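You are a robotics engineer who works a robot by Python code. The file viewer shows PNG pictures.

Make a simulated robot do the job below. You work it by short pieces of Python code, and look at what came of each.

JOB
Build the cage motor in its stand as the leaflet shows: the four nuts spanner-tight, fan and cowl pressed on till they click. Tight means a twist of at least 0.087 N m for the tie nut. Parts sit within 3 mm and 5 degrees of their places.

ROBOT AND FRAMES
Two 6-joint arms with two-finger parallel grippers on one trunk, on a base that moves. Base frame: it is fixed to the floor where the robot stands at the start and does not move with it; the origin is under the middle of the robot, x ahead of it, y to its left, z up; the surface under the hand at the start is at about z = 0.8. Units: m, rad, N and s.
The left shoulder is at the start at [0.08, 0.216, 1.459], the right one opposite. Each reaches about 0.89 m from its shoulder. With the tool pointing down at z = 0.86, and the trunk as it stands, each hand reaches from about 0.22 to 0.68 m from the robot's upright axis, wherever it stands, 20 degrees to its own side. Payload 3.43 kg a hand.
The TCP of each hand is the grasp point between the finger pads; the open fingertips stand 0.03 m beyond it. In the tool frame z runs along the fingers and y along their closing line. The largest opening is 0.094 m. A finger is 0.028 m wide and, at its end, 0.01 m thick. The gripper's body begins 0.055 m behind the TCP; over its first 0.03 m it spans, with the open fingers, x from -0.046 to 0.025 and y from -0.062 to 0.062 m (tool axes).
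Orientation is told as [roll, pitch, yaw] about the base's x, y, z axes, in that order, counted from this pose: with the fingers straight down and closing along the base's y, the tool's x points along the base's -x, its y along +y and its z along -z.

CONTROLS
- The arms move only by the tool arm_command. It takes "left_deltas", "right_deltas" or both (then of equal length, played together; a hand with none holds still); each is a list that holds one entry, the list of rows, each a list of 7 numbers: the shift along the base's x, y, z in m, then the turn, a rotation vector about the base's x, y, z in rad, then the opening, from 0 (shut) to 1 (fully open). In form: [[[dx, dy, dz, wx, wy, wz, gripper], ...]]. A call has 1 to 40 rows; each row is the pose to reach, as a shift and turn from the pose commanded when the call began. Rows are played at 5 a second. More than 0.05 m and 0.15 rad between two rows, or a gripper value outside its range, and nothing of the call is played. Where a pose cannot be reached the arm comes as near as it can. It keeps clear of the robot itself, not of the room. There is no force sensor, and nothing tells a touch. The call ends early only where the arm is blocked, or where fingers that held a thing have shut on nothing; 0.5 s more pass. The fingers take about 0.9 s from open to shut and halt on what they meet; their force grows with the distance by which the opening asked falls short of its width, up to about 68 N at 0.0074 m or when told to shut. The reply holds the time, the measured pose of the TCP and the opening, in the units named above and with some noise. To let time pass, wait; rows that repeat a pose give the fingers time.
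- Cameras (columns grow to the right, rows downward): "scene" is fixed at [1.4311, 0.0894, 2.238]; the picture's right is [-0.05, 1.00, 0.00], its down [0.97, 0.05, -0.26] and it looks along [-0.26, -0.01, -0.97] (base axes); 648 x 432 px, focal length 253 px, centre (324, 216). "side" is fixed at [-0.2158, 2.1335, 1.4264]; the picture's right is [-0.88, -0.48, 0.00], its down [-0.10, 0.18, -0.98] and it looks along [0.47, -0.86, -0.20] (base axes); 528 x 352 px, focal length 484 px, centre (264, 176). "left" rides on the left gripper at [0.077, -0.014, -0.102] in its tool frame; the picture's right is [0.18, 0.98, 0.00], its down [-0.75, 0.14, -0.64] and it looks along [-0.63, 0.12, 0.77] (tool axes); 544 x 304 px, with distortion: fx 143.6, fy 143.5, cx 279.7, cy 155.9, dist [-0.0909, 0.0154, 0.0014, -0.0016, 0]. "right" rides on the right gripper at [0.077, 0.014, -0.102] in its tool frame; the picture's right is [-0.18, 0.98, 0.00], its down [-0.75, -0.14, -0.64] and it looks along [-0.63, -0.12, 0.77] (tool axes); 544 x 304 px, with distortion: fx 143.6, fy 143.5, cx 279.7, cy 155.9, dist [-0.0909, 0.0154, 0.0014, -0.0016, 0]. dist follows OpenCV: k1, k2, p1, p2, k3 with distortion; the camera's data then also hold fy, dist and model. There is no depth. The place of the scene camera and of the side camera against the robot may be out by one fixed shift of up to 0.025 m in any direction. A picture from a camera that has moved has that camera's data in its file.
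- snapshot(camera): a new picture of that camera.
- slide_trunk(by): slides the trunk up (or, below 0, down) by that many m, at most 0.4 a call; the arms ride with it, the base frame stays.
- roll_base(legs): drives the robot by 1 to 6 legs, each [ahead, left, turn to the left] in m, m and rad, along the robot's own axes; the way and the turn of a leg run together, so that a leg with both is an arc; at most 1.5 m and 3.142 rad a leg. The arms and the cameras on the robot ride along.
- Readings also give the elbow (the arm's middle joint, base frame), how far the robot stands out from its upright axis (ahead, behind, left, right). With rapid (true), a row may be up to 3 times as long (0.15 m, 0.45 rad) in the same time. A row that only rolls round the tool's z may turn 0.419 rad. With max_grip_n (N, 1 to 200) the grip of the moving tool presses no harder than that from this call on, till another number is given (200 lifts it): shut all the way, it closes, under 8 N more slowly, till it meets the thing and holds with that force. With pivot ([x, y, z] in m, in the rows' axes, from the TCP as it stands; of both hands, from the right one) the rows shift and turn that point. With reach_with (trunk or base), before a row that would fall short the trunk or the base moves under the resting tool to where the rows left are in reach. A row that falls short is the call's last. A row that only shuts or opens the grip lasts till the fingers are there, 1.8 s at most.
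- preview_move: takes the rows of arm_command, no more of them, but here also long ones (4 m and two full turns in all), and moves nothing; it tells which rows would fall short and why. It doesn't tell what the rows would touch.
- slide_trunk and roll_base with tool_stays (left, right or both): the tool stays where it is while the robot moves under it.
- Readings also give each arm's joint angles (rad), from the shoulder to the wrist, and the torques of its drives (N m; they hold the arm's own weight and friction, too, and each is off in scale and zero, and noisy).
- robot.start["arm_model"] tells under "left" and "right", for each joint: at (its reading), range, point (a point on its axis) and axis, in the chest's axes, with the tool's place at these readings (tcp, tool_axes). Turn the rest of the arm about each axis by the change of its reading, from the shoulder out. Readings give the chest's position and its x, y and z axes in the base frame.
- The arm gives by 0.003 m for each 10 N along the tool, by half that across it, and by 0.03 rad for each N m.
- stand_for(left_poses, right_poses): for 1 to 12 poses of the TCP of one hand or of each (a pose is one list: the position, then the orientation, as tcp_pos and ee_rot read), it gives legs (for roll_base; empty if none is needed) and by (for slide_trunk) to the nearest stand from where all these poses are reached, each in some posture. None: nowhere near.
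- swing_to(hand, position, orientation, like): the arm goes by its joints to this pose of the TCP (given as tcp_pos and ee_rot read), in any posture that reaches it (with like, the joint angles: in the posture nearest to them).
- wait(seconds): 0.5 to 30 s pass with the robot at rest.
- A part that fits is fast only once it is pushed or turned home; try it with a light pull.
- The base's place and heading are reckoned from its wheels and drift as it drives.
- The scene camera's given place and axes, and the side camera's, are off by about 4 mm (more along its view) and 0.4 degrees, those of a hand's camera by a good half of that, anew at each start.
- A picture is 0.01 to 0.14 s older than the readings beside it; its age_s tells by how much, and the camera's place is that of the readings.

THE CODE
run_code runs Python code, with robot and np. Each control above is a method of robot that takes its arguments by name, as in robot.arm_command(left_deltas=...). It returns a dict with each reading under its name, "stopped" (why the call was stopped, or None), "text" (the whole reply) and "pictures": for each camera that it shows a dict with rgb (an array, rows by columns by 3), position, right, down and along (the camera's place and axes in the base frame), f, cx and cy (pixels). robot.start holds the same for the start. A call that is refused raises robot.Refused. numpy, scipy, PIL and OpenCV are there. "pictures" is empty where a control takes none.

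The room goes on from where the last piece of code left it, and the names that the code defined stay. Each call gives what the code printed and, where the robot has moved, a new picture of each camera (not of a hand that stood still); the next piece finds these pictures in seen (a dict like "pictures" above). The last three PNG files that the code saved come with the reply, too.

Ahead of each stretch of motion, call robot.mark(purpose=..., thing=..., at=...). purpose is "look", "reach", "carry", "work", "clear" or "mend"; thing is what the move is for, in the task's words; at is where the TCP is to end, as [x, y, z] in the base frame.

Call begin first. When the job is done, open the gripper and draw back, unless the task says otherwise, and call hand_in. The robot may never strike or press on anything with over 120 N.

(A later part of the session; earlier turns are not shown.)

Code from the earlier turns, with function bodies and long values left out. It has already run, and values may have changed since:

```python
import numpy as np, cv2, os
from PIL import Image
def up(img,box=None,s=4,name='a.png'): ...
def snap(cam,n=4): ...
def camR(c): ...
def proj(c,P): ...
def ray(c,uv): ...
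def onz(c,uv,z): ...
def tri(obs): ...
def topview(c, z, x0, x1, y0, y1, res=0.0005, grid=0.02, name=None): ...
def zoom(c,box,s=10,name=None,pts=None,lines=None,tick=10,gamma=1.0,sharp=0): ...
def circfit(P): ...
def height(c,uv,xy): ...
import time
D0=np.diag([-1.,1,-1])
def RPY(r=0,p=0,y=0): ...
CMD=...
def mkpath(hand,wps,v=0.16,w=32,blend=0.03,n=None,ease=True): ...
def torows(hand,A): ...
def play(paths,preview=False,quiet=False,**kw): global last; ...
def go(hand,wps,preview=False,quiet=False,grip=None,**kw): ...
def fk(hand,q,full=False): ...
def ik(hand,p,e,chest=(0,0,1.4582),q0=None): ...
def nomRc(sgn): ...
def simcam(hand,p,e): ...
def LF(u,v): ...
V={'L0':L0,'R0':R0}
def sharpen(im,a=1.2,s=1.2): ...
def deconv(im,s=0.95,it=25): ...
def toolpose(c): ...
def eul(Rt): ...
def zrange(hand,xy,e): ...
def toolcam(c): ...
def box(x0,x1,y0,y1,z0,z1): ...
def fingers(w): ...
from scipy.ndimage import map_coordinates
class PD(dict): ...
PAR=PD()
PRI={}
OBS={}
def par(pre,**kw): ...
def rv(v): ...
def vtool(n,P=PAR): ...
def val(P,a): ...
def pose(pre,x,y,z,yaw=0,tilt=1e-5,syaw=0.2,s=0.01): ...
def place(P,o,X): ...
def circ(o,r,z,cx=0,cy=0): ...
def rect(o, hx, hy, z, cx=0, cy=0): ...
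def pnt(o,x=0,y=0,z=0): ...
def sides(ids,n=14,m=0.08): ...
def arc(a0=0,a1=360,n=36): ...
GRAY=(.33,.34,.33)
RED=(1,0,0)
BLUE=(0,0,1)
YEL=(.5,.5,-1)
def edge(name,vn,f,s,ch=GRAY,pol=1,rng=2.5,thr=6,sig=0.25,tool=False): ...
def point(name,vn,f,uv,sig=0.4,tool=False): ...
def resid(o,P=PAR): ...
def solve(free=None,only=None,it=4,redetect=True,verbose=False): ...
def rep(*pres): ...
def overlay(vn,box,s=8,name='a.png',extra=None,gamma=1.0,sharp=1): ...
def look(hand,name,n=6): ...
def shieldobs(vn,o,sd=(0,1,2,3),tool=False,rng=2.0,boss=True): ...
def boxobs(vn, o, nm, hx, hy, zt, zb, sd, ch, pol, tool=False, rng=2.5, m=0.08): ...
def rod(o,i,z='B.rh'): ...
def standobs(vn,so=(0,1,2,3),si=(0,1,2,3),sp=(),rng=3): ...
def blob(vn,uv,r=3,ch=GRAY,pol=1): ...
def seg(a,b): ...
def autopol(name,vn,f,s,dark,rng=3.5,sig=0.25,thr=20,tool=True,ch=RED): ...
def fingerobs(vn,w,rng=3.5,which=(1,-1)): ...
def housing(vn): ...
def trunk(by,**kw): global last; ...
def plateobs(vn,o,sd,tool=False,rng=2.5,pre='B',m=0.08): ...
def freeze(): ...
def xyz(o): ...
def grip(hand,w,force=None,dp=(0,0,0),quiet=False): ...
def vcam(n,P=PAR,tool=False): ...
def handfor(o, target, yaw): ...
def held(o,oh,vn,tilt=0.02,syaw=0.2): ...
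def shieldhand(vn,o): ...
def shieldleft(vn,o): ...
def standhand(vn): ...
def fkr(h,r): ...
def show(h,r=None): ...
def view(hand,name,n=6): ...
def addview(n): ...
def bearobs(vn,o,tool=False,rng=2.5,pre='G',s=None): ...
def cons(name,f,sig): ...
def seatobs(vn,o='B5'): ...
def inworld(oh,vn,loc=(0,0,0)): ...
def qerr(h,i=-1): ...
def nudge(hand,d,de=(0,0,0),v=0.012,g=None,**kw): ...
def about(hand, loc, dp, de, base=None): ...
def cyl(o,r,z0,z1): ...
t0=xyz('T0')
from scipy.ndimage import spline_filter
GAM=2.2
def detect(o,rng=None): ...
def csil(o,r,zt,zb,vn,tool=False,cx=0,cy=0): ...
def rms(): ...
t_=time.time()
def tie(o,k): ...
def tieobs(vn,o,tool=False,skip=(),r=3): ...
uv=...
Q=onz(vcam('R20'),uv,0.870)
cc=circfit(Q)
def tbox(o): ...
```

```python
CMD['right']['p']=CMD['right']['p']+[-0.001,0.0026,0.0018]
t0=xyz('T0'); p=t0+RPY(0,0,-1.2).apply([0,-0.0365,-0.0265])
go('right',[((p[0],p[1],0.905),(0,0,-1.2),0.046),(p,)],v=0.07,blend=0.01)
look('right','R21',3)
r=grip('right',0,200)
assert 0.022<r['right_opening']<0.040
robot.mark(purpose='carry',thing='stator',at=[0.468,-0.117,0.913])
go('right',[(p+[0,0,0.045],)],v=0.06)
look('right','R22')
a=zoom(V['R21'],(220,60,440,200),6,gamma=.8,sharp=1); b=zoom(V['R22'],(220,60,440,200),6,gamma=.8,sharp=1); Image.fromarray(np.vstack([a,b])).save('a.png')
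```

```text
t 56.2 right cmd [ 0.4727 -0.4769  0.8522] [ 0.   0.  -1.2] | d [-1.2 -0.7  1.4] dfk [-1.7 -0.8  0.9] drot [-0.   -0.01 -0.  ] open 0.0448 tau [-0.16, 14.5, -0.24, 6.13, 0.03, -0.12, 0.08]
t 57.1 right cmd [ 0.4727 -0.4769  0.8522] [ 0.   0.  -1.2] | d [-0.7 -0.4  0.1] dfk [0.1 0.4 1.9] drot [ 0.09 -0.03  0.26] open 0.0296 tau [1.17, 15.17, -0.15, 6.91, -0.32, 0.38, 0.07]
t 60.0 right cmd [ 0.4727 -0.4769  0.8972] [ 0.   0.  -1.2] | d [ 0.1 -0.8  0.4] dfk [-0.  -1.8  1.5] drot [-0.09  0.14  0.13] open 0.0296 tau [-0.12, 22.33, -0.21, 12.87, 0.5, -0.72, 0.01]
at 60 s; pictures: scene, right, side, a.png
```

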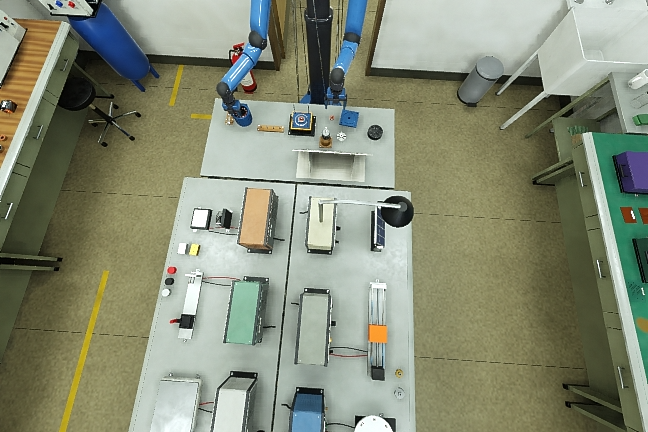

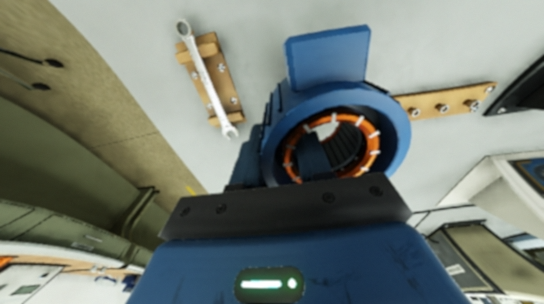

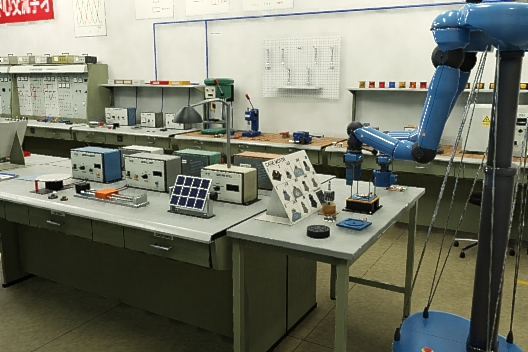

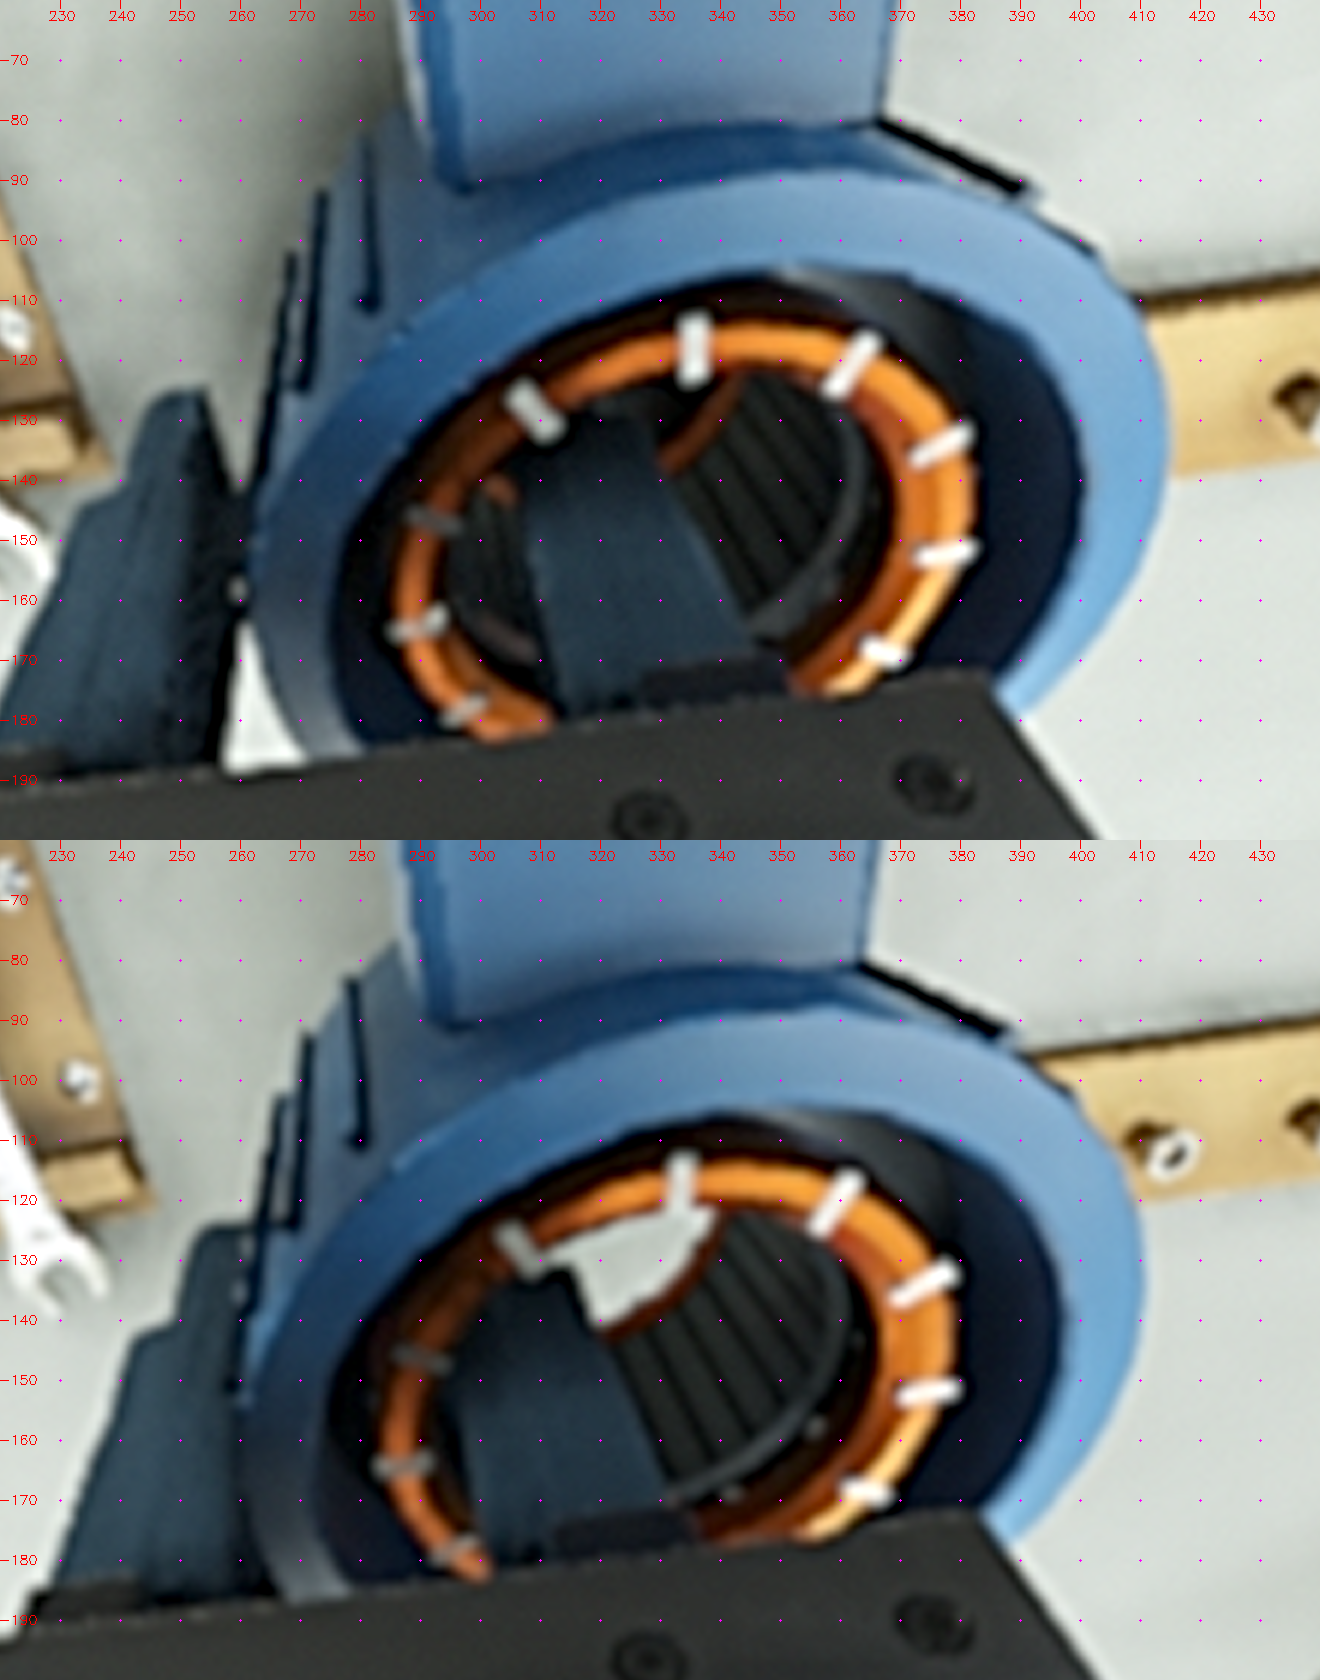

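```python
def statorhand(vn,o,tool=False):
    edge(o+'ro',vn,circ(o,'T.ro',0),arc(60,105,10),RED,-1,3,tool=tool); edge(o+'ro2',vn,circ(o,'T.ro',0),arc(160,200,10),(0,1,0),1,3,tool=tool)
    edge(o+'ri',vn,circ(o,'T.ri',0),arc(65,300,36),BLUE,-1,3,thr=3,tool=tool)
    edge(o+'b2',vn,tbox(o),sides([2],m=.12),RED,-1,3,tool=tool); edge(o+'b1',vn,tbox(o),(1+np.linspace(.85,.975,10))/4,RED,-1,3,tool=tool)
    tieobs(vn,o,tool,skip=(0,1,11),r=7)
pose('TH',0.0012,0.0352,0.0258,0,tilt=0.02)
statorhand('R21','T0'); statorhand('R22','TH','H'); solve(); tieobs('R21','T0',skip=(0,1,11),r=7); tieobs('R22','TH','H',skip=(0,1,11),r=7)
solve(verbose=['R21','R22']); rep('T','T0','TH','vR21'); freeze()
overlay('R22',(240,10,440,200),6,'a.png',gamma=.8)
MC=0.5*(xyz('B5')+xyz('S0')); MC[2]=PAR['B5.z']; print(MC)
p,e=handfor('TH',MC+[0,0,0.080+0.102+0.012],-1.2); print(p,e)
c0=CMD['right']['p']
W=[((c0[0],c0[1]+0.04,0.99),e),((p[0],p[1]-0.16,p[2]+0.006),),((p[0],p[1]-0.02,p[2]+0.006),),(p,)]
go('right',W,preview=True); print(mkpath('right',W,v=0.13)[:,:3].round(3).tolist())
```

```text
R21:T0ro n9 0.22; R21:T0ro2 n9 0.39; R21:T0ri n24 0.59; R21:T0b2 n14 0.24; R21:T0b1 n10 0.08; R21:T0tie2 n2 0.21; R21:T0tie3 n2 0.10; R21:T0tie4 n2 0.17; R21:T0tie5 n2 0.21; R21:T0tie6 n2 0.19; R21:T0tie7 n2 0.20; R21:T0tie9 n2 1.09; R21:T0tie10 n2 0.25; R22:THro n9 0.20; R22:THro2 n9 0.37; R22:THri n21 0.48; R22:THb2 n14 0.10; R22:THb1 n10 0.09; R22:THtie2 n2 0.06; R22:THtie3 n2 0.08; R22:THtie4 n2 0.35; R22:THtie5 n2 0.12; R22:THtie9 n2 0.24; R22:THtie10 n2 0.38
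T ro=49.76(0.10) ri=42.56(0.09) h=80.37(0.32) bw=22.48(0.09) bx=74.69(0.15) bz=-20.49(0.26) wr=31.75(0.09) wz=-7.83(0.12) wa=-0.91(2.69)
T0 x=473.41(0.29) y=-440.39(0.27) z=878.75(0.49) c=-1.22(0.08)
TH x=1.45(0.23) y=36.52(0.11) z=24.15(0.45) c=-0.77(0.11) a=-0.71(0.19) b=-0.38(0.13)
vR21 x=-0.15(0.23) y=-0.22(0.30) z=0.05(0.27) a=-0.05(0.06) b=0.05(0.06) c=0.04(0.06)
[ 0.4688 -0.081   0.8591]
[ 0.4669 -0.1172  1.0285] [ 0.7143  0.3752 -0.4282]
16 every row is in reach
[[0.473, -0.475, 0.902], [0.473, -0.469, 0.916], [0.473, -0.459, 0.939], [0.473, -0.449, 0.963], [0.473, -0.436, 0.984], [0.472, -0.415, 0.996], [0.471, -0.391, 1.003], [0.47, -0.366, 1.01], [0.469, -0.341, 1.017], [0.468, -0.316, 1.024], [0.467, -0.291, 1.03], [0.467, -0.265, 1.034], [0.467, -0.239, 1.035], [0.467, -0.213, 1.035], [0.467, -0.187, 1.035], [0.467, -0.162, 1.034], [0.467, -0.137, 1.033], [0.467, -0.122, 1.03], [0.467, -0.117, 1.029]]
at 60 s; pictures: scene, side, a.png
```

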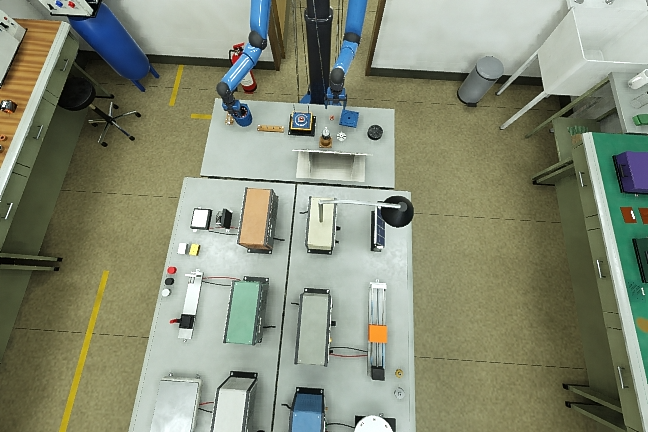

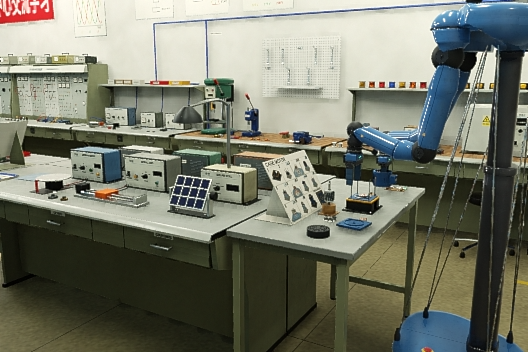

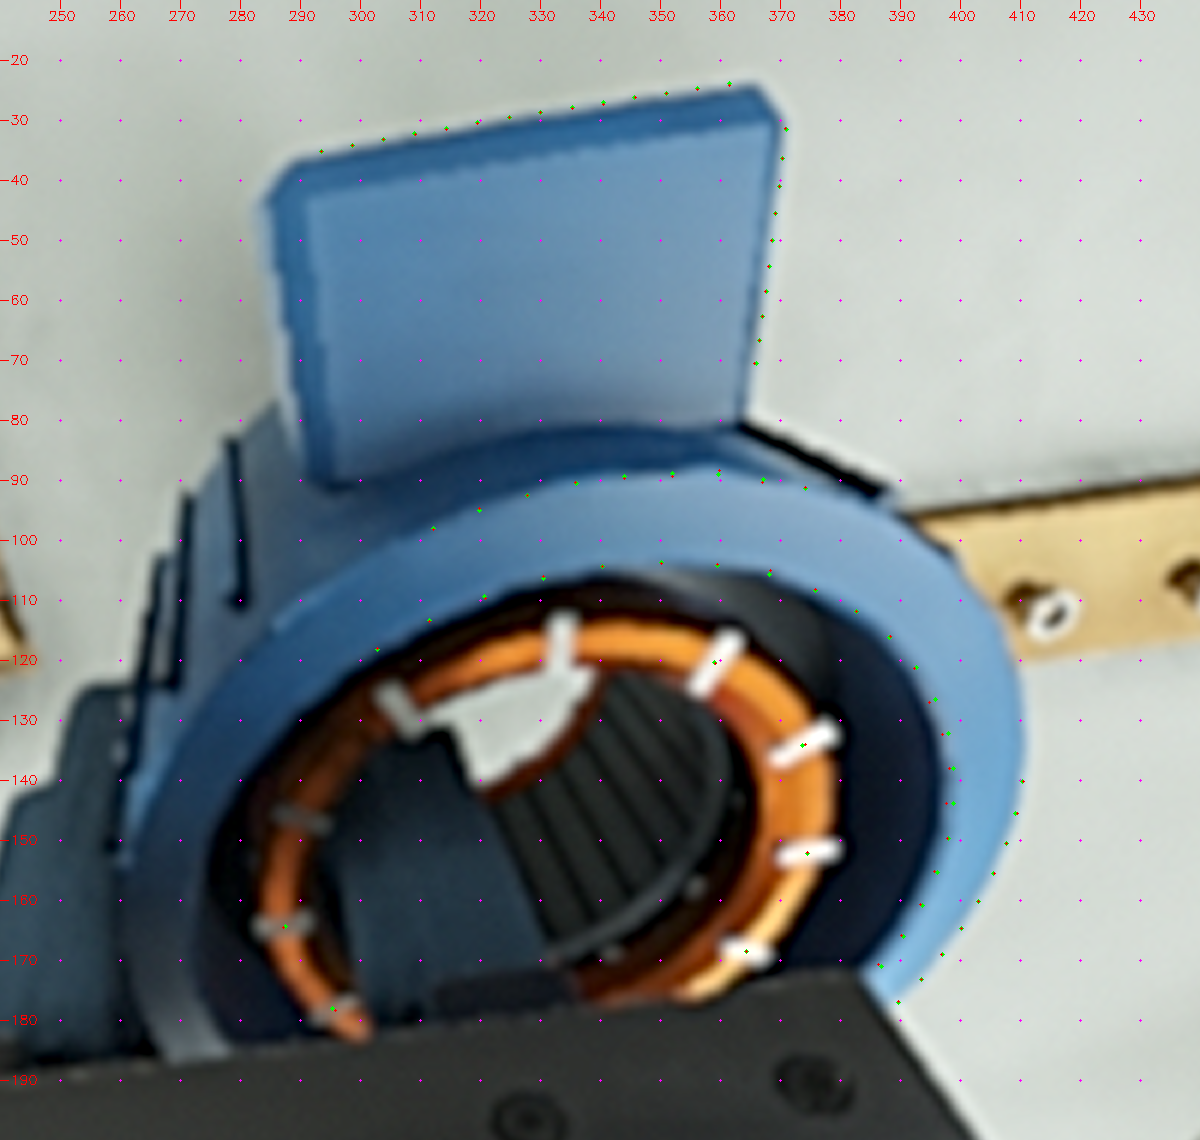

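```python
TB=place(PAR,'TH',np.array([[0,0,-0.080]]))[0]
e2=e+[-1.6,0,0]; p2=MC+[0,0.0012,0.011]-RPY(*e2).apply(TB)
W=[((c0[0],c0[1]+0.04,0.99),e),((p[0],p[1]-0.16,1.036),),((p[0],p[1],1.037),),((p[0],p[1],1.0),),(p2+[0,0,0.03],e2),(p2,)]
A=mkpath('right',W,v=0.10,blend=0.014); print(A[18:,:3].round(4).tolist())
play({'right':A})
look('right','R23'); look('left','L15')
zoom(V['R23'],(200,10,440,200),6,'a.png',sharp=1,gamma=.8);zoom(V['L15'],(0,0,240,170),7,'b.png',sharp=1,gamma=.7);
```

```text
[[0.4669, -0.197, 1.0365], [0.4669, -0.1774, 1.0366], [0.4669, -0.1578, 1.0367], [0.4669, -0.1382, 1.0369], [0.4669, -0.1208, 1.0349], [0.4669, -0.1172, 1.0189], [0.4669, -0.117, 0.9993], [0.4669, -0.1159, 0.9797], [0.4669, -0.1147, 0.9601], [0.4669, -0.1144, 0.9418], [0.4669, -0.1144, 0.9303], [0.4669, -0.1144, 0.9265]]
t 66.9 right cmd [ 0.4669 -0.1144  0.9265] [-0.9  0.4 -0.4] | d [ 0.6 -2.1  1.5] dfk [ 0.  -2.2  1.3] drot [0.14 0.34 0.04] open 0.0296 tau [0.11, 17.43, -0.23, 13.74, 0.77, -0.25, 0.03]
at 67 s; pictures: scene, right, side, a.png, b.png
```

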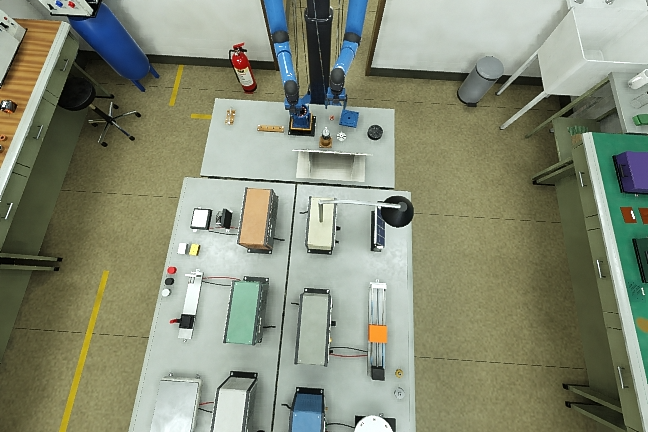

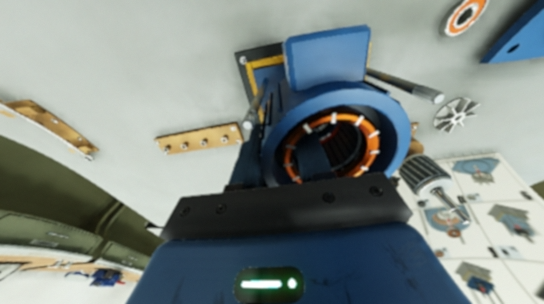

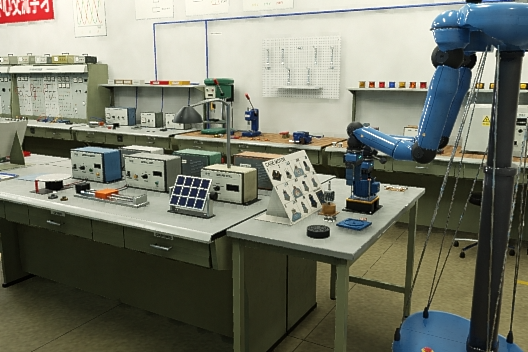

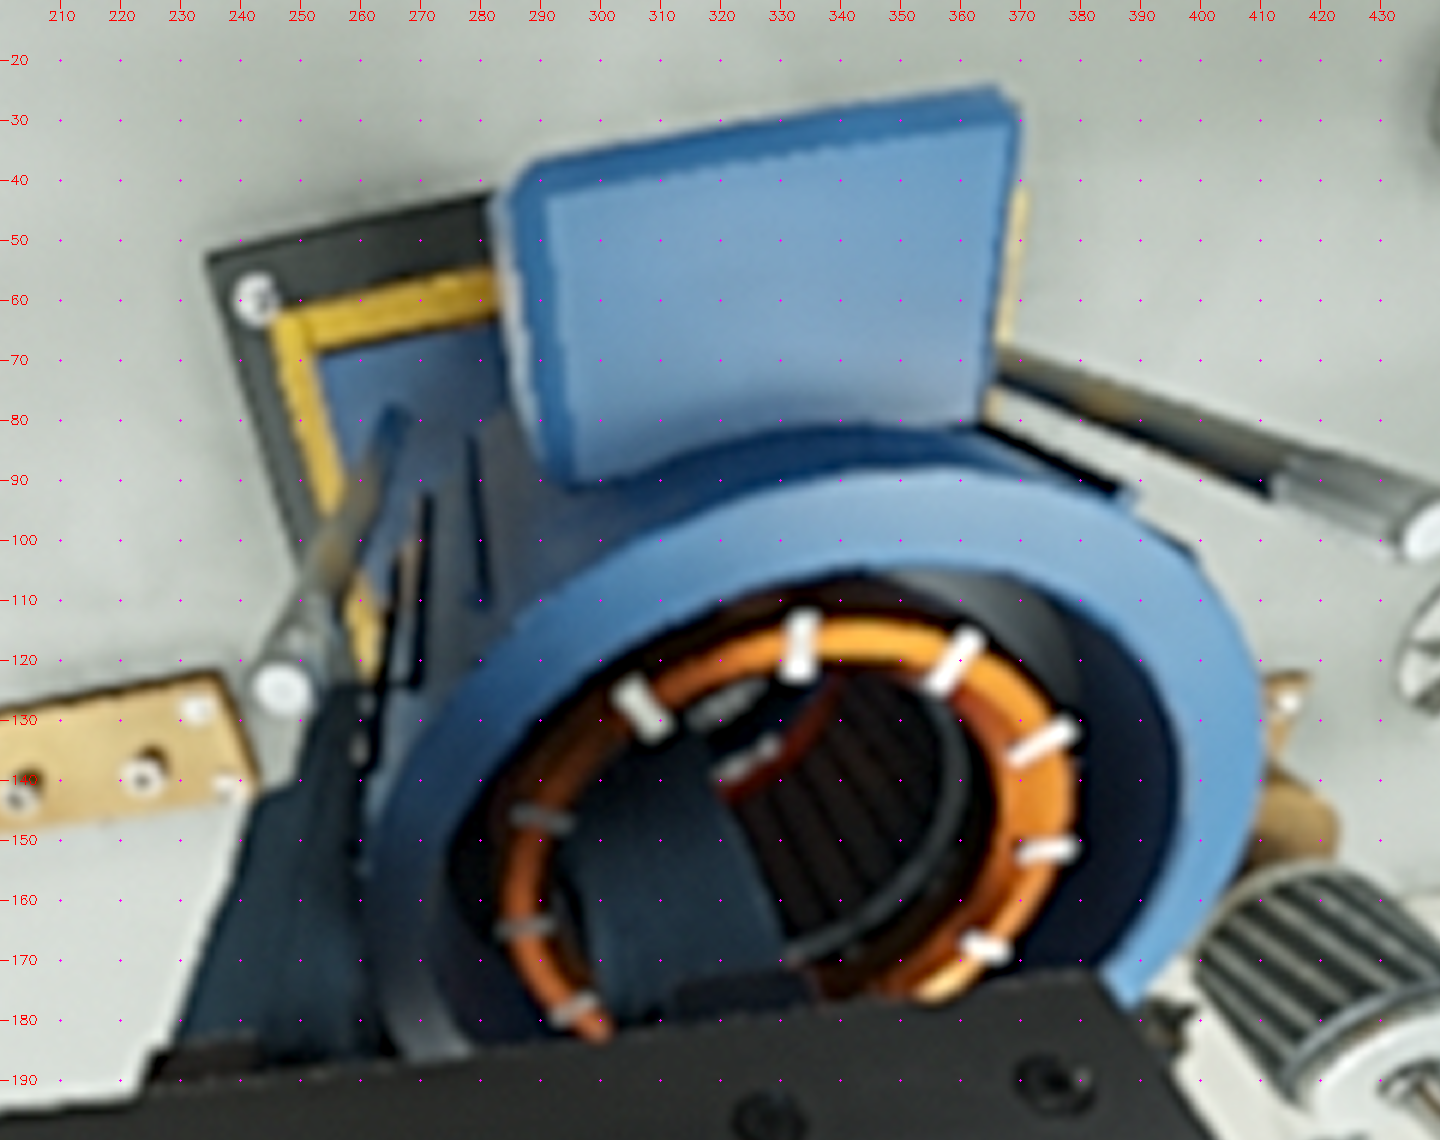

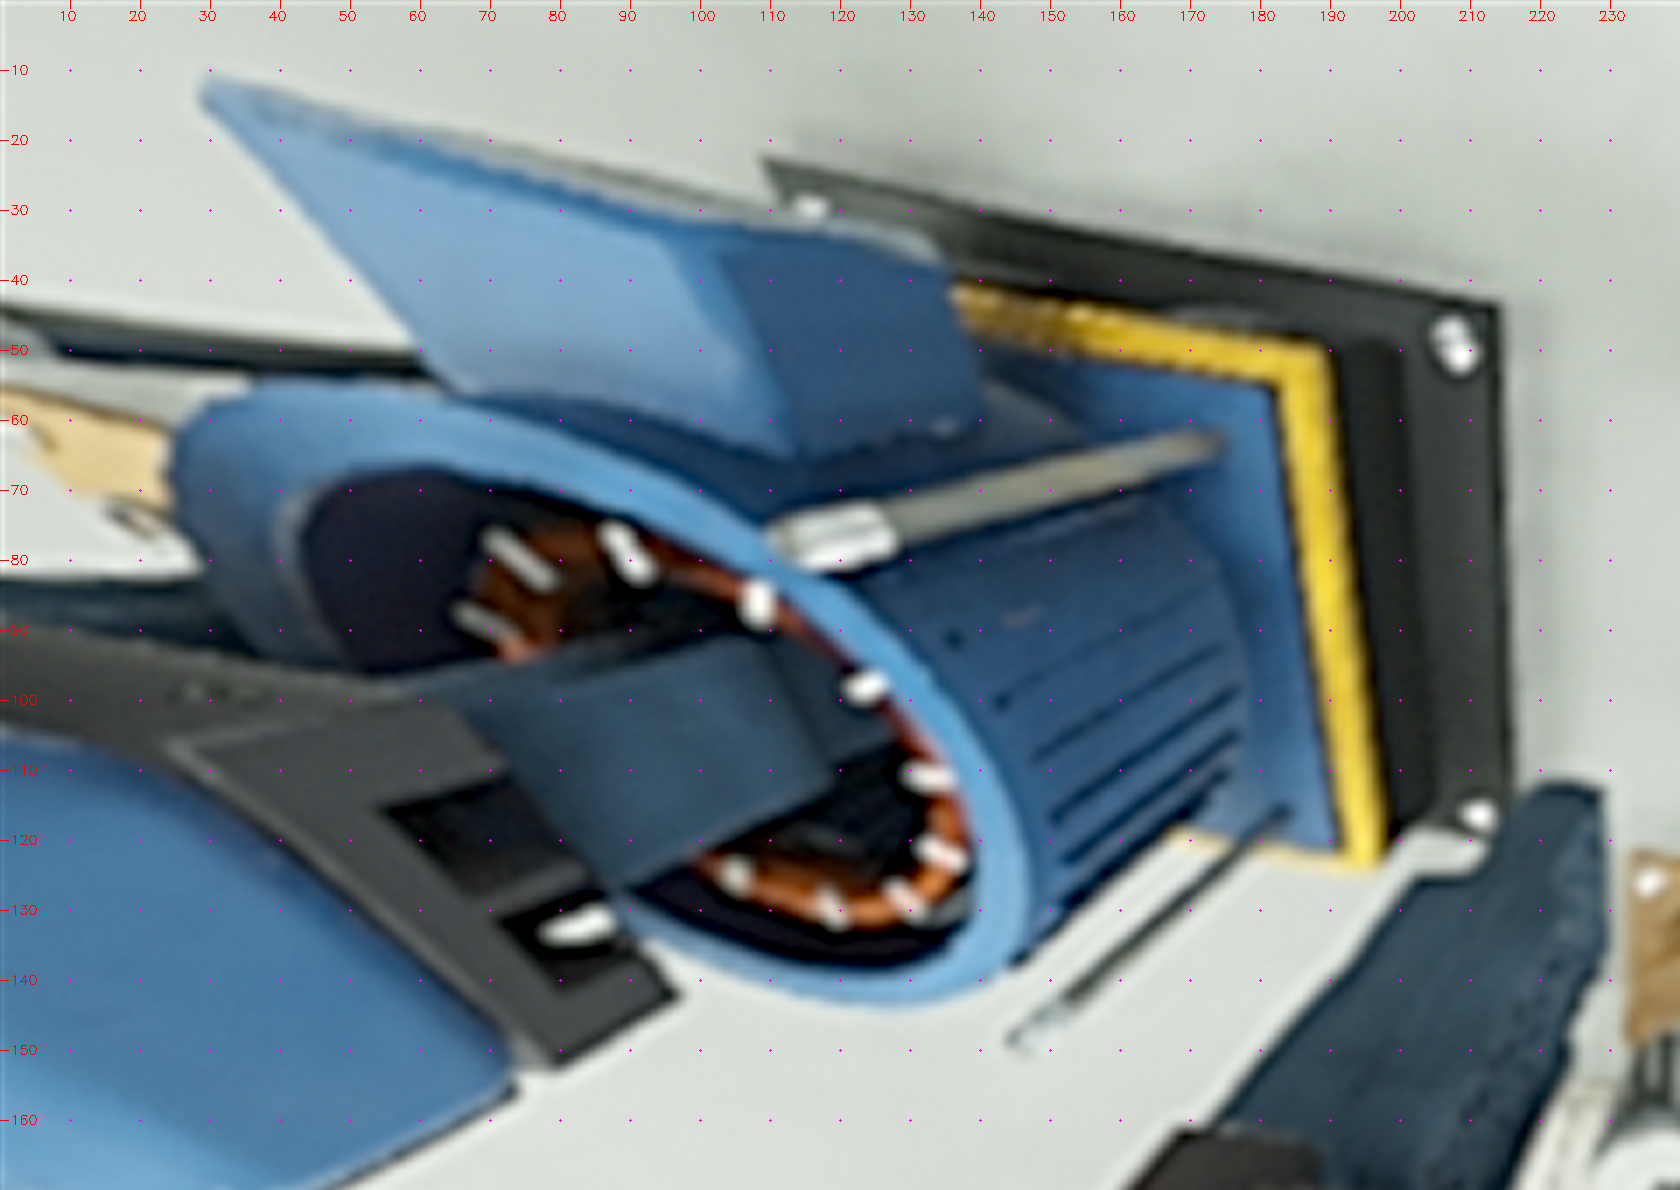

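```python
def held(o,oh,vn,tilt=0.02,syaw=0.2):
    p,Rt=vtool(vn); Rh=Rt@D0; Ro=Rh@rv([PAR[oh+'.a'],PAR[oh+'.b'],0])@rv([0,0,PAR[oh+'.c']])
    pose(o,*(p+Rh@xyz(oh)),np.degrees(np.arctan2(Ro[1,0],Ro[0,0])),tilt=tilt,syaw=syaw)
    par(o,a=(-Ro[1,2],tilt),b=(Ro[0,2],tilt))
def side(name,vn,o,hx,hy,z,i,a,b,ch,pol,n=10,rng=2.5,**k): return edge(name,vn,rect(o,hx,hy,z),(i+np.linspace(a,b,n))/4,ch,pol,rng,**k)
def statorleft(vn,o):
    edge(o+'ro',vn,circ(o,'T.ro',0),arc(-40,20,12),RED,-1,3); edge(o+'ro2',vn,circ(o,'T.ro',0),np.r_[arc(55,125,12),arc(150,185,8)],(0,1,0),1,3)
    edge(o+'ri',vn,circ(o,'T.ri',0),arc(-30,235,36),BLUE,-1,3); tieobs(vn,o,skip=(8,9,10),r=4)
def standleft(vn):
    standobs(vn,(1,),(1,),(1,2)); side('S0ro2',vn,'S0','S.ho','S.ho',lambda P:-P['S.rt'],2,.05,.5,YEL,1); side('S0ri2',vn,'S0','S.hi','S.hi',0,2,.05,.4,RED,-1)
def standright(vn):
    side('S0ro2',vn,'S0','S.ho','S.ho',lambda P:-P['S.rt'],2,.72,.97,YEL,1); side('S0ri2',vn,'S0','S.hi','S.hi',0,2,.75,.97,RED,-1); side('S0ro3',vn,'S0','S.ho','S.ho',0,3,.03,.2,YEL,1); side('S0ri3',vn,'S0','S.hi','S.hi',0,3,.02,.16,YEL,-1)
    side('S0bp2',vn,'S0','S.px','S.py','S.pz',2,.7,.97,GRAY,-1); side('S0bp3',vn,'S0','S.px','S.py','S.pz',3,.03,.3,GRAY,-1)
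    for i in (1,2): point('B5tip%d'%i,vn,rod('B5',i),blob(vn,proj(vcam(vn),rod('B5',i)(PAR,None))[0],7,BLUE),0.5)
    bearobs(vn,'G2',pre='GG')
held('T1','TH','R23',tilt=0.004)
statorhand('R23','T1'); OBS.pop('R23:T1b1'); OBS.pop('R23:T1ro'); standright('R23'); statorleft('L15','T1'); standleft('L15')
solve(verbose=['R23','L15']); rep('T1','B5','S0','vR23','vL15'); freeze()
MC=0.5*(xyz('B5')+xyz('S0')); MC[2]=PAR['B5.z']
print('bottom',(place(PAR,'T1',np.array([[0,0,-0.080]]))[0]-MC)*1000,(inworld('TH','R23',(0,0,-.08))-MC)*1000)
overlay('L15',(20,10,230,160),7,'b.png',gamma=.7,extra=cyl('T1','T.ro',-.08,-.08));
```

```text
R23:T1ro2 n10 0.30; R23:T1ri n22 0.41; R23:T1b2 n14 0.08; R23:T1tie2 n2 0.14; R23:T1tie3 n2 0.48; R23:T1tie4 n2 0.46; R23:T1tie5 n2 0.18; R23:T1tie6 n2 0.46; R23:T1tie7 n2 0.19; R23:T1tie10 n2 0.42; R23:S0ro2 n10 0.22; R23:S0ri2 n10 0.11; R23:S0ro3 n10 0.22; R23:S0ri3 n10 0.08; R23:S0bp2 n10 0.08; R23:S0bp3 n10 0.06; R23:B5tip1 n2 0.27; R23:B5tip2 n2 0.57; R23:G2oo n15 0.28; R23:G2oi n20 0.28; R23:G2ri n17 0.37; L15:T1ro n11 0.12; L15:T1ro2 n20 0.35; L15:T1ri n30 0.34; L15:T1tie0 n2 0.18; L15:T1tie1 n2 0.10; L15:T1tie2 n2 0.24; L15:T1tie4 n2 1.57; L15:T1tie5 n2 0.51; L15:T1tie6 n2 0.30; L15:T1tie7 n2 0.33; L15:T1tie11 n2 0.25; L15:S0ro1 n14 0.20; L15:S0ri1 n14 0.16; L15:S0bp1 n13 0.20; L15:S0bp2 n14 0.11; L15:S0ro2 n8 0.26; L15:S0ri2 n9 0.15
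T1 x=468.47(0.25) y=-79.88(0.18) z=951.52(0.44) c=-1.34(0.13) a=-1.94(0.12) b=0.36(0.09)
B5 x=469.13(0.23) y=-81.04(0.14) z=859.07(0.44) c=-1.21(0.05)
S0 x=468.54(0.22) y=-80.93(0.14) z=854.89(0.43) c=-1.23(0.04)
vR23 x=-0.45(0.14) y=0.04(0.15) z=-0.05(0.19) a=-0.01(0.04) b=-0.09(0.05) c=-0.01(0.03)
vL15 x=-0.31(0.25) y=-0.37(0.25) z=-0.34(0.30) a=0.02(0.06) b=0.05(0.05) c=-0.01(0.05)
bottom [-0.8706 -1.6137 12.5023] [-0.7801 -0.7677 12.7274]
at 67 s; pictures: b.png
```

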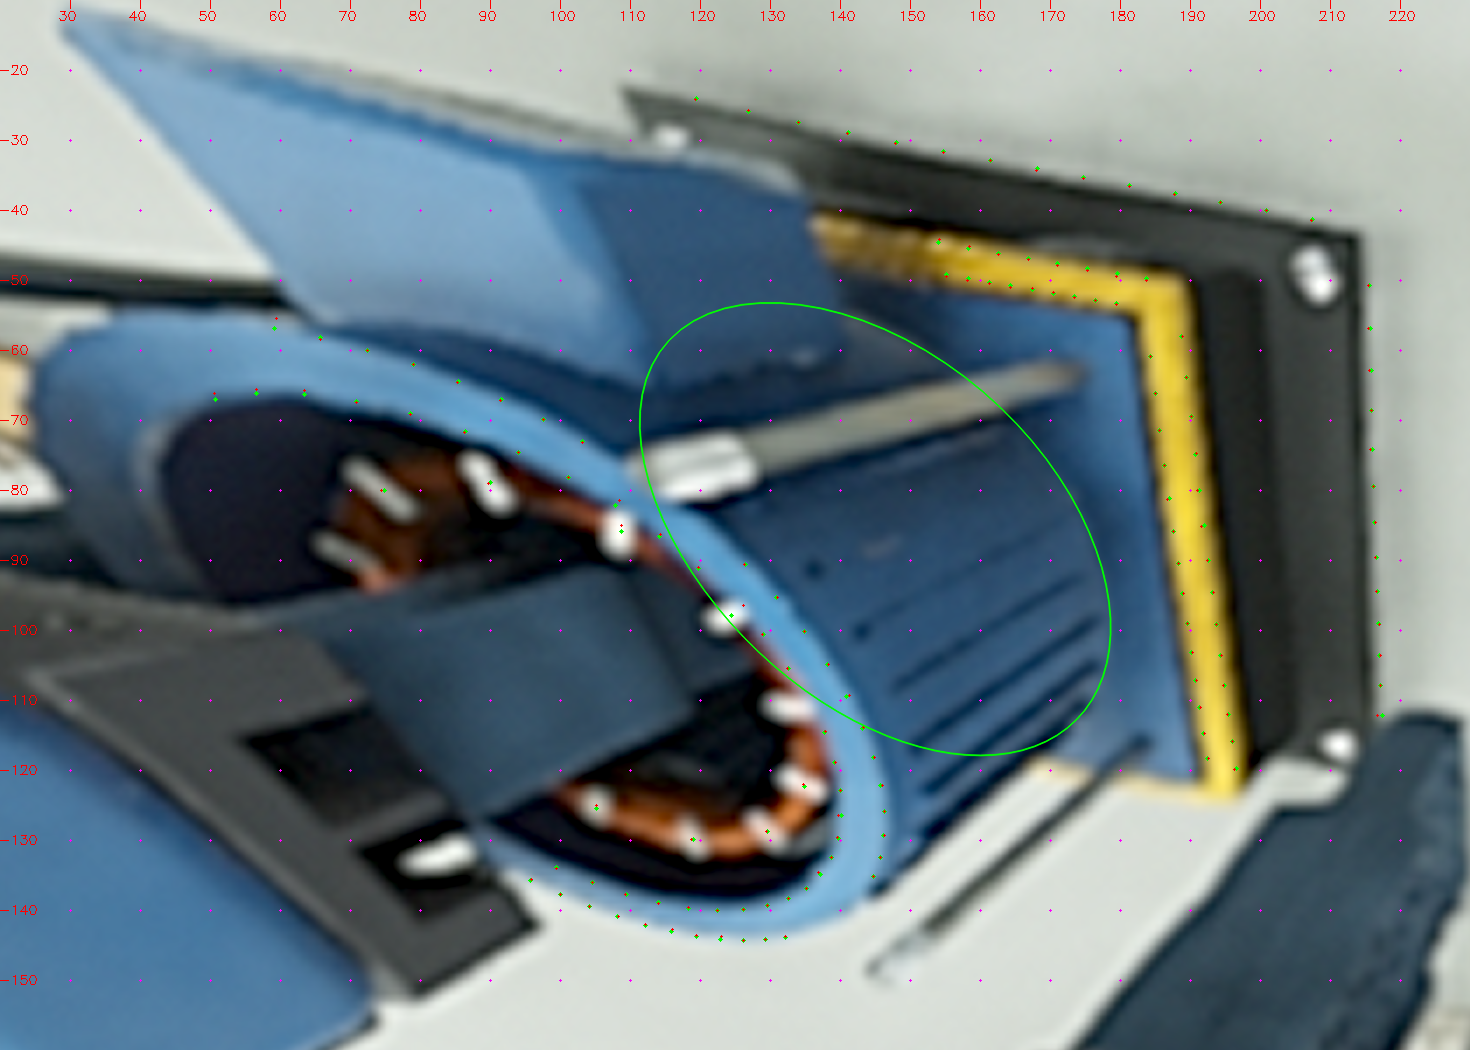

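```python
nudge('right',[0.0019,0.0027,-0.0062],v=0.012)
def where(vn,fn,oh,loc,ref):
    fn(vn); solve(free=['v'+vn+'.'],only=[vn+':']); freeze(); d=inworld(oh,vn,loc)-ref; print(vn,'offset mm',(d*1000).round(2),'tool',eul(vtool(vn)[1]).round(2)); return d
look('right','R24'); d=where('R24',standright,'TH',(0,-0.0004,-0.08),MC)
```

```text
t 68.3 right cmd [ 0.4688 -0.1117  0.9203] [-0.9  0.4 -0.4] | d [-1.9  0.2  0.6] dfk [-0.1  0.1  0.5] drot [0.15 0.28 0.11] open 0.0296 tau [-0.62, 18.87, -0.13, 14.12, 0.64, -0.1, 0.04]
R24 offset mm [0.36 3.5  5.66] tool [-0.79  0.68 -0.41]
at 68 s; pictures: scene, right, side
```

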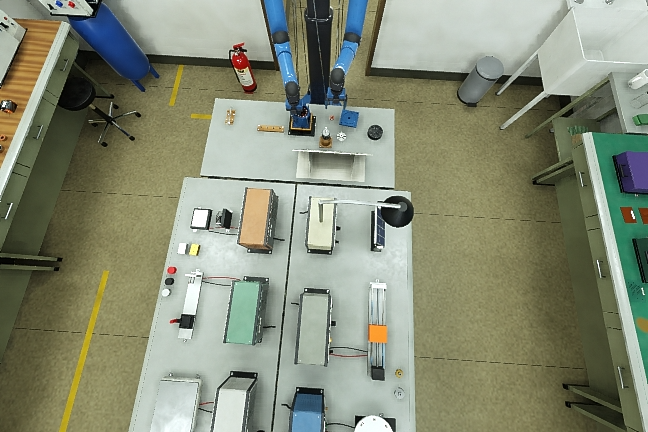

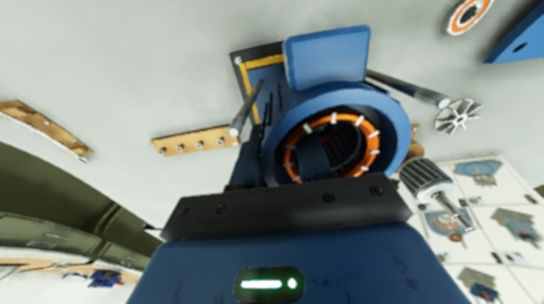

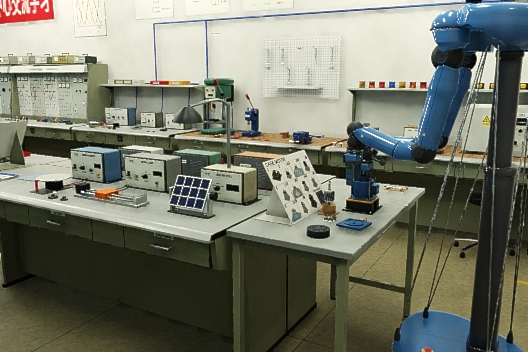

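```python
go('right',[about('right',TB,[-0.0003,-0.001,-0.0016],[0,-0.2,0]),about('right',TB,[-0.0003,-0.0062,-0.0018],[0,-0.25,0]),about('right',TB,[-0.0003,-0.0058,-0.0045],[1.6,-0.25,0.1]),about('right',TB,[-0.0003,-0.0040,-0.0080],[1.7,-0.25,0.1])],v=0.008,w=4,blend=0.002)
look('right','R25'); look('left','L16'); d=where('R25',standright,'TH',(0,-0.0004,-0.08),MC)
held('T2','TH','R25',tilt=0.004); statorhand('R25','T2'); OBS.pop('R25:T2b1'); OBS.pop('R25:T2ro'); statorleft('L16','T2'); standleft('L16')
solve(); rep('T2','B5'); freeze()
overlay('L16',(20,10,230,160),7,'b.png',gamma=.7,extra=cyl('T2','T.ro',-.08,-.08));
```

```text
t 70.9 right cmd [ 0.4683 -0.1174  0.9112] [ 0.8  0.1 -0.3] | d [ 0.2 -0.1  1.3] dfk [ 0.5 -0.2  2.7] drot [0.51 0.09 0.01] open 0.0296 tau [0.53, 14.91, -0.03, 11.71, 0.07, -0.6, 0.05]
R25 offset mm [ 0.54 -0.28 -0.24] tool [ 1.23  0.24 -0.28]
T2 x=469.24(0.23) y=-81.69(0.16) z=938.50(0.43) c=-1.22(0.13) a=0.18(0.12) b=0.01(0.09)
B5 x=469.21(0.22) y=-81.04(0.13) z=859.06(0.44) c=-1.22(0.05)
at 71 s; pictures: scene, right, side, b.png
```

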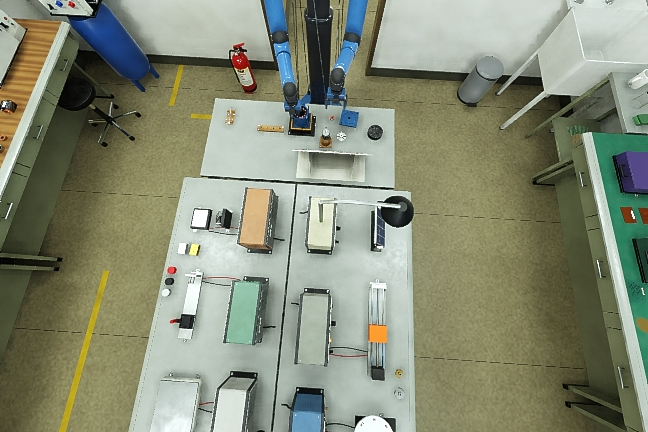

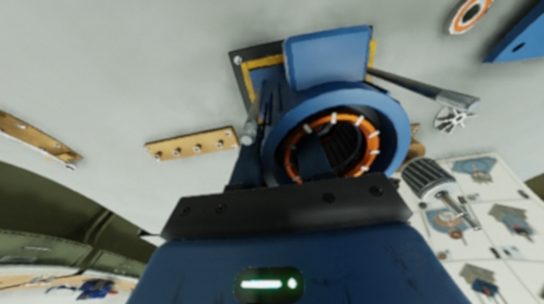

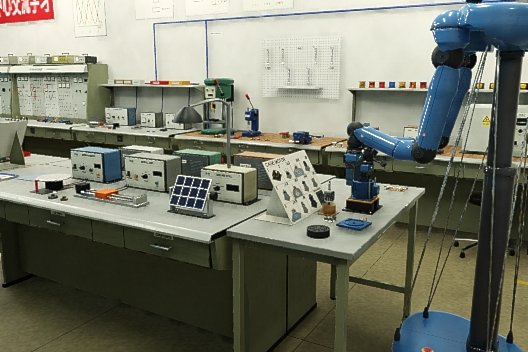

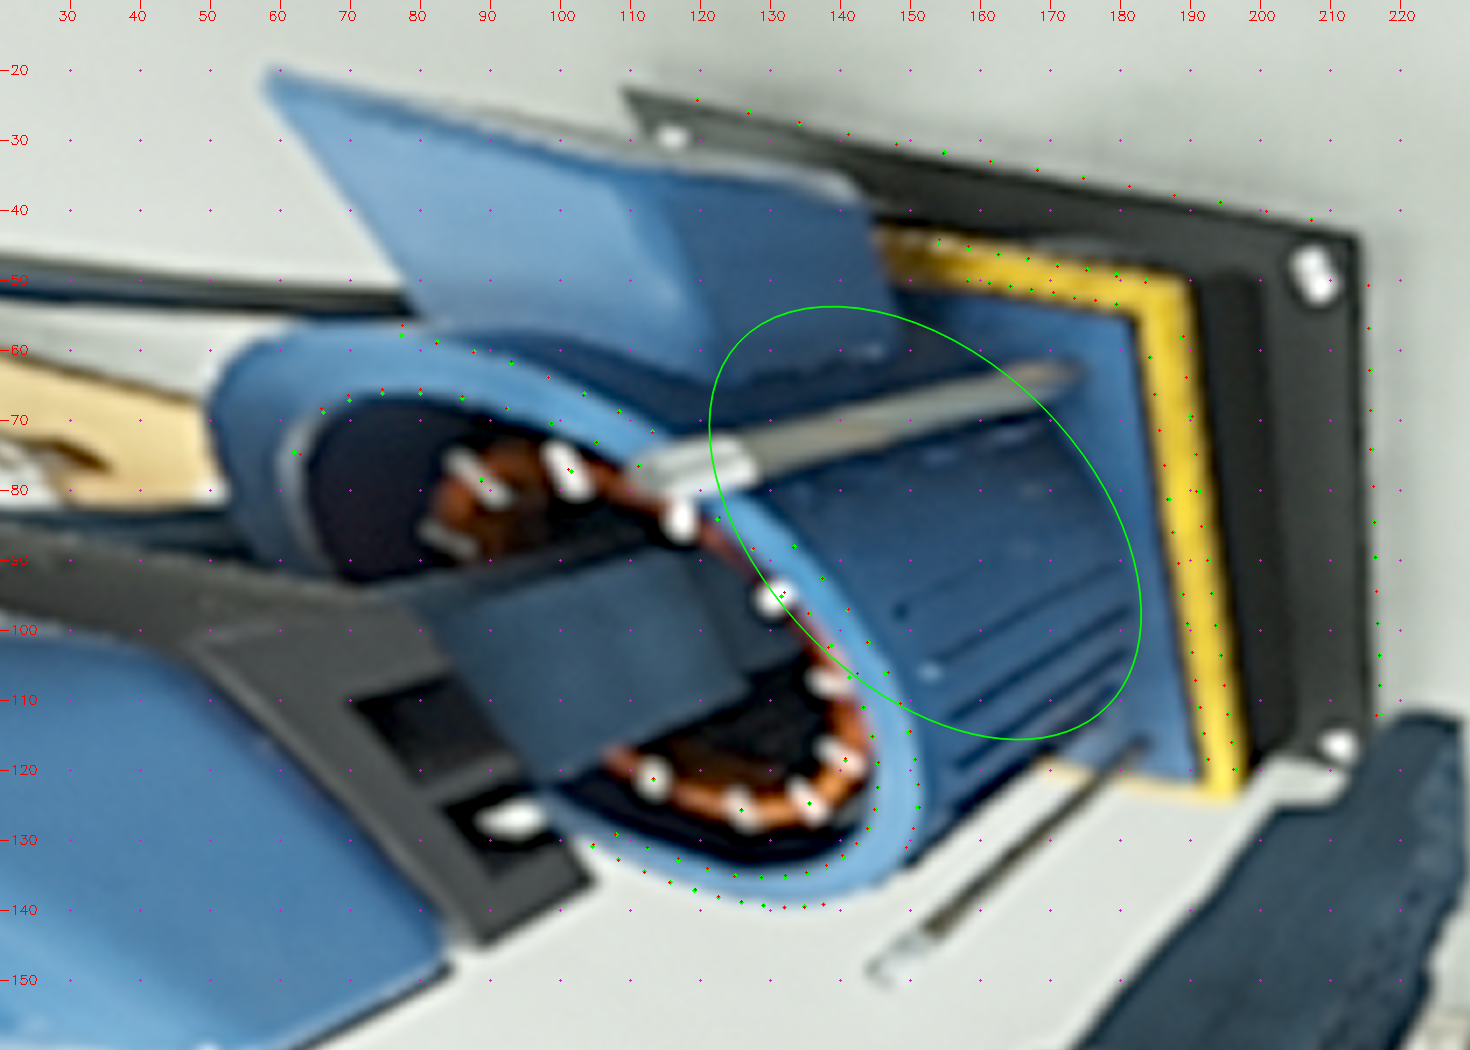

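```python
robot.mark(purpose='clear',thing='stator',at=[0.45,-0.28,1.02])
grip('right',0.042)
c0=CMD['right']['p']
go('right',[((c0[0],c0[1],1.005),(0,0,-0.5)),((0.46,-0.17,1.02),(0,0,0)),((0.45,-0.28,1.02),None,0.022)],v=0.14,blend=0.02)
look('right','R26'); look('left','L17')
def crop(vn,p,hw,hh,s,**k):
    c=vcam(vn); u=proj(c,np.array([p]))[0].astype(int); return zoom(c,(u[0]-hw,u[1]-hh,u[0]+hw,u[1]+hh),s,**k)
def tile(ims,nc,name): 
    ims=list(ims)+[np.zeros_like(ims[0])]*(-len(ims)%nc); Image.fromarray(np.vstack([np.hstack(ims[i:i+nc]) for i in range(0,len(ims),nc)])).save(name)
tile([crop(v,(0.579,0.075,0.89),55,55,7,sharp=1) for v in ('R14','R23','R26','L11')],2,'a.png')
zoom(V['R26'],(300,0,544,190),7,'b.png',sharp=1);
```

```text
t 72.3 right cmd [ 0.4683 -0.1174  0.9112] [ 0.8  0.1 -0.3] | d [-0.1 -1.3 -0.4] dfk [-1.2 -0.5 -0.4] drot [-0.07  0.18  0.05] open 0.0425 tau [0.06, 10.39, -0.16, 7.12, 0.1, -0.19, 0.02]
t 75.1 right cmd [ 0.45 -0.28  1.02] [0. 0. 0.] | d [ 0.5 -1.6 -1.1] dfk [-0.4 -1.4 -0.5] drot [ 0.08 -0.14  0.16] open 0.0229 tau [-0.54, 8.61, -0.16, 7.05, -0.06, -0.24, 0.08]
at 75 s; pictures: scene, right, side, a.png, b.png
```

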